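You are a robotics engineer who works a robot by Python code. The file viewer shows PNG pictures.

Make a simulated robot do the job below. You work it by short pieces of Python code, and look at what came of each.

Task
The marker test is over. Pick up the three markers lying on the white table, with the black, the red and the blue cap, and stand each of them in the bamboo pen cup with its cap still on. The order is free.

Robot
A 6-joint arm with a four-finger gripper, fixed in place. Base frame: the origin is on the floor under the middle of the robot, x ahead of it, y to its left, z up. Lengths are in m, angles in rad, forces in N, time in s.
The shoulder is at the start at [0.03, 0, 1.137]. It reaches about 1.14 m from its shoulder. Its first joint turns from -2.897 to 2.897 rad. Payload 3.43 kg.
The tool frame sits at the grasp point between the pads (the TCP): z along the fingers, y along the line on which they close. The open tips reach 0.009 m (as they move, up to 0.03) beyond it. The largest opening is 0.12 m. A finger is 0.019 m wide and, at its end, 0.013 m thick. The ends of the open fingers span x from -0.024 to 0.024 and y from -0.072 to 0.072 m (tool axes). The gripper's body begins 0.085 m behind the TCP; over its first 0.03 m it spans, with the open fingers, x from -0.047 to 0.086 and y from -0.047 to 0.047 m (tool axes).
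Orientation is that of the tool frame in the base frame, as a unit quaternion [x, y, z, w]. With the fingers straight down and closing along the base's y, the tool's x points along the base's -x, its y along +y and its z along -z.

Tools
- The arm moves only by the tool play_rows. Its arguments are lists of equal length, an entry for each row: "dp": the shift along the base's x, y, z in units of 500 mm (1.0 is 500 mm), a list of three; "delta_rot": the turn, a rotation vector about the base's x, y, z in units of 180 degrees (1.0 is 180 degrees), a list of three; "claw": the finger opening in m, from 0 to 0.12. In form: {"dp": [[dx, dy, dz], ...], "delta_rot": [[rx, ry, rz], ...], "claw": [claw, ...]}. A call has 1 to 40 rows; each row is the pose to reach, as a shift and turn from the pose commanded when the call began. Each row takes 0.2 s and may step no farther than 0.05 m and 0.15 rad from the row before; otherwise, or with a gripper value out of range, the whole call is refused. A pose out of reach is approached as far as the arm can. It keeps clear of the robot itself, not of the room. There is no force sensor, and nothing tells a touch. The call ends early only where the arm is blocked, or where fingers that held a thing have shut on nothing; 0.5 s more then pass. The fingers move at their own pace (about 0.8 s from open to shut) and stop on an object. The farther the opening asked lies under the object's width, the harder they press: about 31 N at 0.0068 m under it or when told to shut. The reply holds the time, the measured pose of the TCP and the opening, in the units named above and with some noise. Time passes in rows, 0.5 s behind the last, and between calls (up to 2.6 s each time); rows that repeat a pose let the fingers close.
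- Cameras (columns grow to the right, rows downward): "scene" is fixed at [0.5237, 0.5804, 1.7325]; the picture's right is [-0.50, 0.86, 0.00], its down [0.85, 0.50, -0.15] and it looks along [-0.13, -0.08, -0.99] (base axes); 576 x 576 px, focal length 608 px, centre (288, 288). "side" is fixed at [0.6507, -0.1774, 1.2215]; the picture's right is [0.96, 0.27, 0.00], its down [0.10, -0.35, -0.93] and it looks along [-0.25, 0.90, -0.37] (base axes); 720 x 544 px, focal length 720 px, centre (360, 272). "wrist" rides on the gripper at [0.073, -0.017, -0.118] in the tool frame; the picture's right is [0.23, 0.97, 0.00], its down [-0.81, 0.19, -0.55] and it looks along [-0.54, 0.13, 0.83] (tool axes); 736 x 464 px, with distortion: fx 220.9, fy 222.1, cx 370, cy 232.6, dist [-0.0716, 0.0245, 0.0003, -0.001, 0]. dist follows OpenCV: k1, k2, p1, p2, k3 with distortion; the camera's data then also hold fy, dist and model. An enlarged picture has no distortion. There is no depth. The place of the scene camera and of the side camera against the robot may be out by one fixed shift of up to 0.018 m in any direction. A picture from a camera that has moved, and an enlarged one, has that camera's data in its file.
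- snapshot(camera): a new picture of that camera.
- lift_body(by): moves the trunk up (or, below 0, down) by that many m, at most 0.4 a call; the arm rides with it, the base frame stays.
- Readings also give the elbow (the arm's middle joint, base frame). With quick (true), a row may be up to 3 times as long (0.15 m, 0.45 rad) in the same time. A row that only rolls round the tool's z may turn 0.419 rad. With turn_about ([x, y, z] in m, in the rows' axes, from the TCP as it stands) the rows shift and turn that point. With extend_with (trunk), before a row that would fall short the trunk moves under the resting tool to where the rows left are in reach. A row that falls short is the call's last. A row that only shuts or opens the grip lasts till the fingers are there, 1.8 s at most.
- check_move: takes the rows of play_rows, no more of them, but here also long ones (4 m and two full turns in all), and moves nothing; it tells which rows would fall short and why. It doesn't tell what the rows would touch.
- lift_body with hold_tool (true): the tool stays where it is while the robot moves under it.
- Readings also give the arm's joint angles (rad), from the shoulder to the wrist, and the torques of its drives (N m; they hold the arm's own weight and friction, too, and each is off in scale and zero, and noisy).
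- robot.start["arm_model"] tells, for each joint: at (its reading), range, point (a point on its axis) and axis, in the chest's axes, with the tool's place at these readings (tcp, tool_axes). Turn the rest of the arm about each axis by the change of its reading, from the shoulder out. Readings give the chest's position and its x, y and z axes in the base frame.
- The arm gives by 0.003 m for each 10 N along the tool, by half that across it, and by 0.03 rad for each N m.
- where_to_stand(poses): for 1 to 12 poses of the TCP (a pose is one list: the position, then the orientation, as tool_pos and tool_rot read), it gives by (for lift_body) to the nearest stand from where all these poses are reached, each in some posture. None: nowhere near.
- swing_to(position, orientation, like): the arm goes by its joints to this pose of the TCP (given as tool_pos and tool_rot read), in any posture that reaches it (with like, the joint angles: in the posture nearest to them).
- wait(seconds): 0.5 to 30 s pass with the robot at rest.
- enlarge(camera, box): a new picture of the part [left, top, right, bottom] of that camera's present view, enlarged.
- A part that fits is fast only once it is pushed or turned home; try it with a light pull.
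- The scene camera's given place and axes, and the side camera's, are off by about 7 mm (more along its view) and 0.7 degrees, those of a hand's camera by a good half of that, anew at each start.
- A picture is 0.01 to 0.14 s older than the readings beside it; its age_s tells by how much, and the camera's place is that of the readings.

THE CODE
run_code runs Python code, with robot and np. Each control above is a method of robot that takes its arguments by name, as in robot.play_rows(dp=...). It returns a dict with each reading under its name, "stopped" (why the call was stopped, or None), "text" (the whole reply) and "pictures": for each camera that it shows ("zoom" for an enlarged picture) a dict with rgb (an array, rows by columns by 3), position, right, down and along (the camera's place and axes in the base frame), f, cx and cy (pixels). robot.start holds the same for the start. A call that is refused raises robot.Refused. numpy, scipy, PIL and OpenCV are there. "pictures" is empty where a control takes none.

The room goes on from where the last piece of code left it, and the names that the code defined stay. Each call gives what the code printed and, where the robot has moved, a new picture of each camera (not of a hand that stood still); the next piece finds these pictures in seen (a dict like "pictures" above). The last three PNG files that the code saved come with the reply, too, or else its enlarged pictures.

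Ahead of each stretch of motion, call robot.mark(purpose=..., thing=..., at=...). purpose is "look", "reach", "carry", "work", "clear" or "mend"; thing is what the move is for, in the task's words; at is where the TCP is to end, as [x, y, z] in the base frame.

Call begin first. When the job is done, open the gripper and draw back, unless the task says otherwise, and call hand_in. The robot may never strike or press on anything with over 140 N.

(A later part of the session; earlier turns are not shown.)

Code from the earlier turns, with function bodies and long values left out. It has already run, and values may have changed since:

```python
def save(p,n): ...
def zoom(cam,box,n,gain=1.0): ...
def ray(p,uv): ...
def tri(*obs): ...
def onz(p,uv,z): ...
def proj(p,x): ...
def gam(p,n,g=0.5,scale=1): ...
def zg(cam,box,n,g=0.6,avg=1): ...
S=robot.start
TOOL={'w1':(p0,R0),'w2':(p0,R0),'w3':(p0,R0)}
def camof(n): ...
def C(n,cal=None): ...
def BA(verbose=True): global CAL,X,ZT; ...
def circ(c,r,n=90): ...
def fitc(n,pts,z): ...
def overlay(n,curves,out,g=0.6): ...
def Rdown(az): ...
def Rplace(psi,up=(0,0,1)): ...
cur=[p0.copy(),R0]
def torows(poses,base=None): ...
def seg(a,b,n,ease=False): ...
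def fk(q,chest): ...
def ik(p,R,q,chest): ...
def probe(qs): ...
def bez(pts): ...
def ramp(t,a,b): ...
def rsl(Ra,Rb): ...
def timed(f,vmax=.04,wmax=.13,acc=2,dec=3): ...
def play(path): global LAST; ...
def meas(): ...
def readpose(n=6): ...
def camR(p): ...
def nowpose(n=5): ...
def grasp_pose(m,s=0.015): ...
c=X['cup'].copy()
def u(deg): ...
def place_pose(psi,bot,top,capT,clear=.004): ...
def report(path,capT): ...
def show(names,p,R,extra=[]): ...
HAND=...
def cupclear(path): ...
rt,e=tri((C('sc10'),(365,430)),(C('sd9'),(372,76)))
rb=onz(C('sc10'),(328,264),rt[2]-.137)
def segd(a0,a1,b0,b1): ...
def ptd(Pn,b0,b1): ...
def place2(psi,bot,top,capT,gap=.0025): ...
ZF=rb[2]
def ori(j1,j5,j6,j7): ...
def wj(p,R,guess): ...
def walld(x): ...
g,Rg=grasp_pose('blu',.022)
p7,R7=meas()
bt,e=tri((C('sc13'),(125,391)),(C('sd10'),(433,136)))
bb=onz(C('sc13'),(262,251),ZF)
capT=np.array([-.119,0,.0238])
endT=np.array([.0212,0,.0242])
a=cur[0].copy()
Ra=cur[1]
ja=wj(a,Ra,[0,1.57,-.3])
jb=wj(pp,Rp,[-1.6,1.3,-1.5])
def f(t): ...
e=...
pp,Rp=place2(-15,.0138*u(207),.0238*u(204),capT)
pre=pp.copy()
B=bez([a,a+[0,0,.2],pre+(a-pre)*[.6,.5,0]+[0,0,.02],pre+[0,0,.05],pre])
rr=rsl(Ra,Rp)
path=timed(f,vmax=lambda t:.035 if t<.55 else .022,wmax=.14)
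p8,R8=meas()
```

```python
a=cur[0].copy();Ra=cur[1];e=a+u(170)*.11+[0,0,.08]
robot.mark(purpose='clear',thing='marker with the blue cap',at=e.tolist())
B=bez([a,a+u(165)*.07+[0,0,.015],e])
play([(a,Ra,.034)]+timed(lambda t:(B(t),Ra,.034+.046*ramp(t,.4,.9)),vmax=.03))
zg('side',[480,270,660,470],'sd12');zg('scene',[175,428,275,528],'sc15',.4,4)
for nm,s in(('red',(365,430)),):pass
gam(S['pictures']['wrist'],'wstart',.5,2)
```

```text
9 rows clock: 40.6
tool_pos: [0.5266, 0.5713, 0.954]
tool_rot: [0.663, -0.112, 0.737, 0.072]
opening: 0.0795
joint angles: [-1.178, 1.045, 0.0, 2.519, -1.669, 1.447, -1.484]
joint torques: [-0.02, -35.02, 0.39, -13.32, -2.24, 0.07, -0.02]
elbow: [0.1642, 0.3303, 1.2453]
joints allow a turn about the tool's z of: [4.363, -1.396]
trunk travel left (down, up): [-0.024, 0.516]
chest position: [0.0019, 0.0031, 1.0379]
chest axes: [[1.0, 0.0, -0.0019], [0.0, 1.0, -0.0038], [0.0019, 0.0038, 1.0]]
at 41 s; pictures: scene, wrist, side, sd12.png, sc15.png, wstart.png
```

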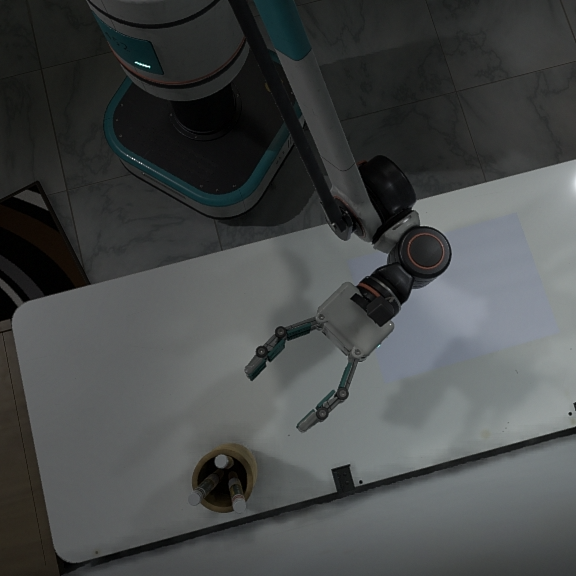

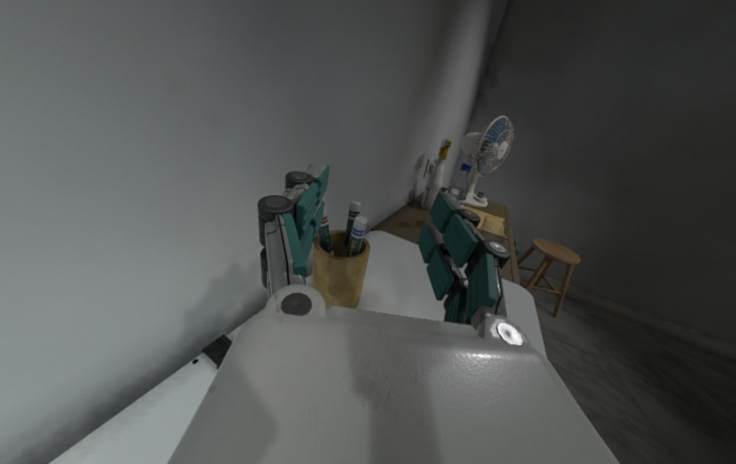

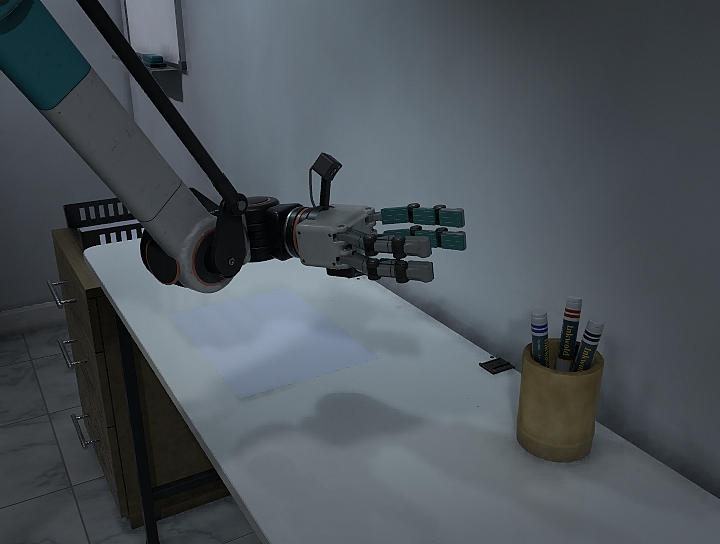

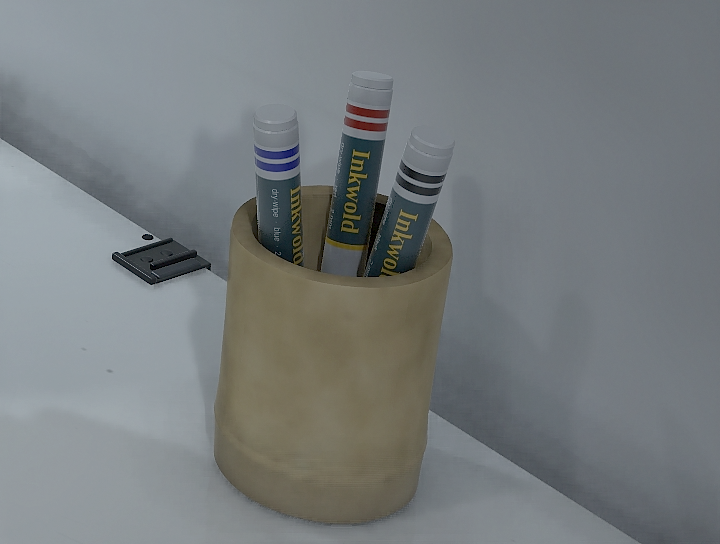

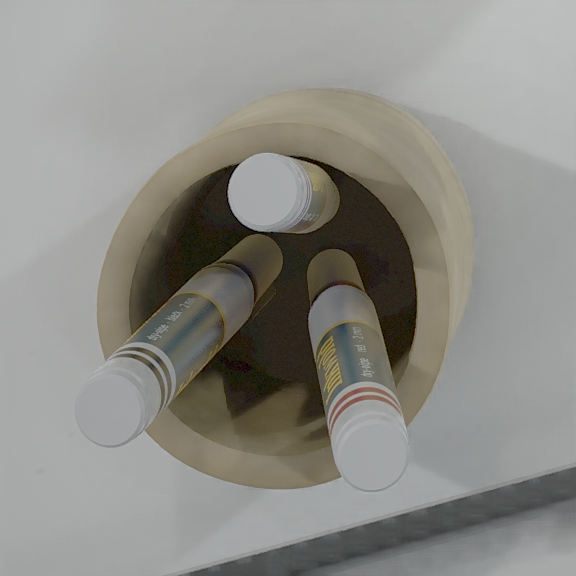

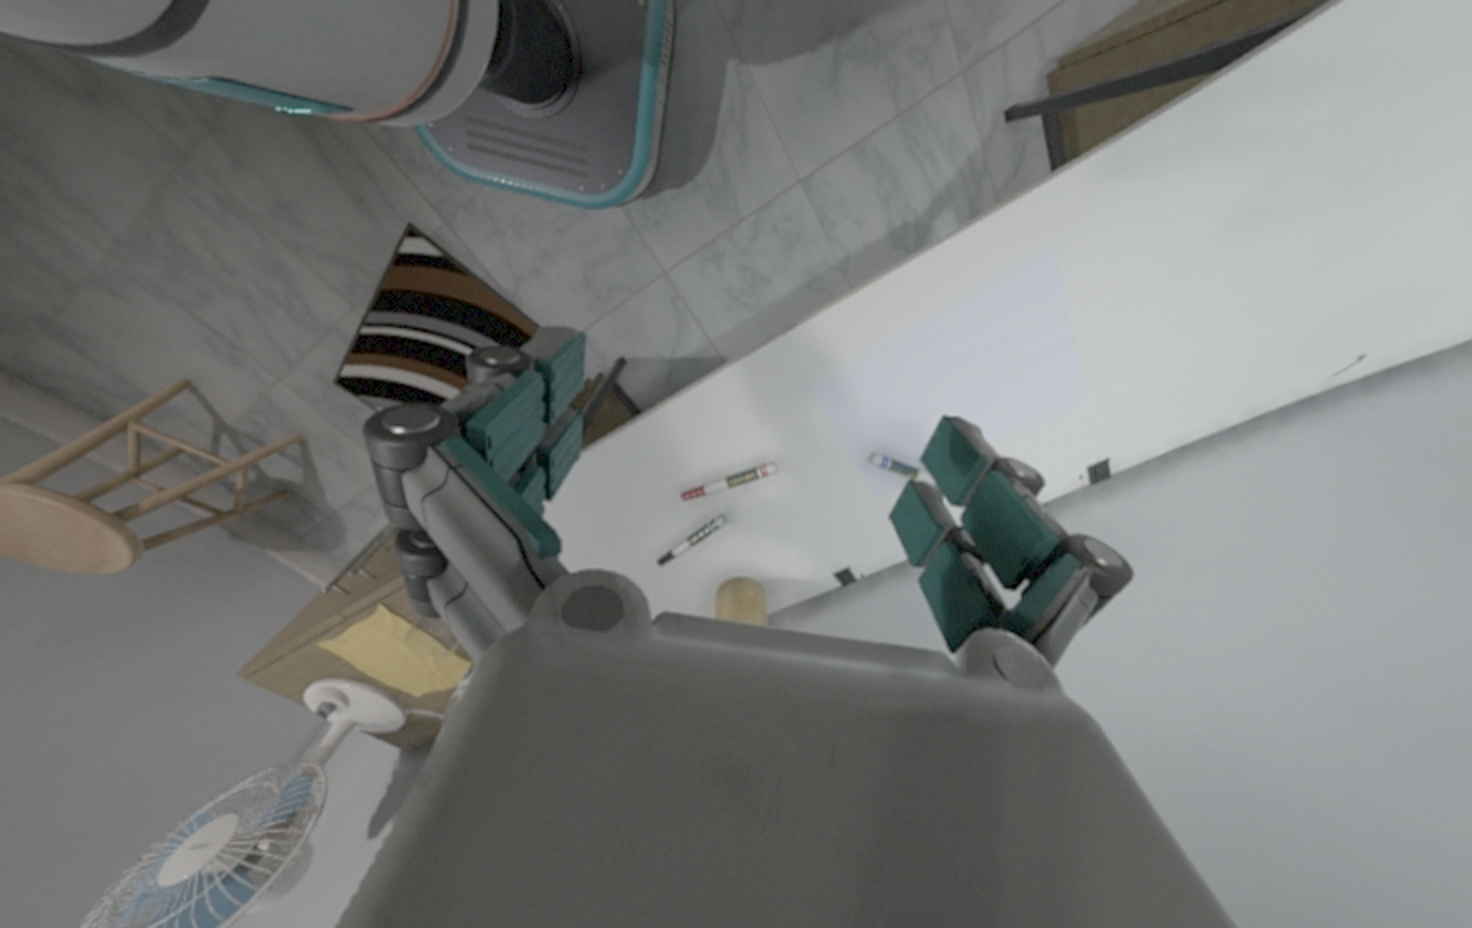

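```python
for nm,s,d in(('red',(372,456),(372,76)),('black',(108,412),(433,136)),('blue',(263,190),(275,113))):
    t,e=tri((C('sc15'),s),(C('sd12'),d));print(nm,t,'over floor',round(t[2]-ZF,4),e)
print(fitc('sc15',[(97,303),(278,489),(450,300),(275,122)],c[2]),c)
```

```text
red [0.6896 0.5937 0.8947] over floor 0.1371 [0.0002, 0.0002]
black [0.7113 0.5374 0.8962] over floor 0.1385 [0.0002, 0.0002]
blue [0.6524 0.5425 0.8965] over floor 0.1389 [0.0001, 0.0001]
(array([0.6829, 0.5561, 0.0428]), np.float64(1.7785356445261524e-05)) [0.6831 0.5564 0.8401]
at 41 s; pictures: none, as the robot has not moved
```

Request:
hand_in()

```text
Handed in.
```

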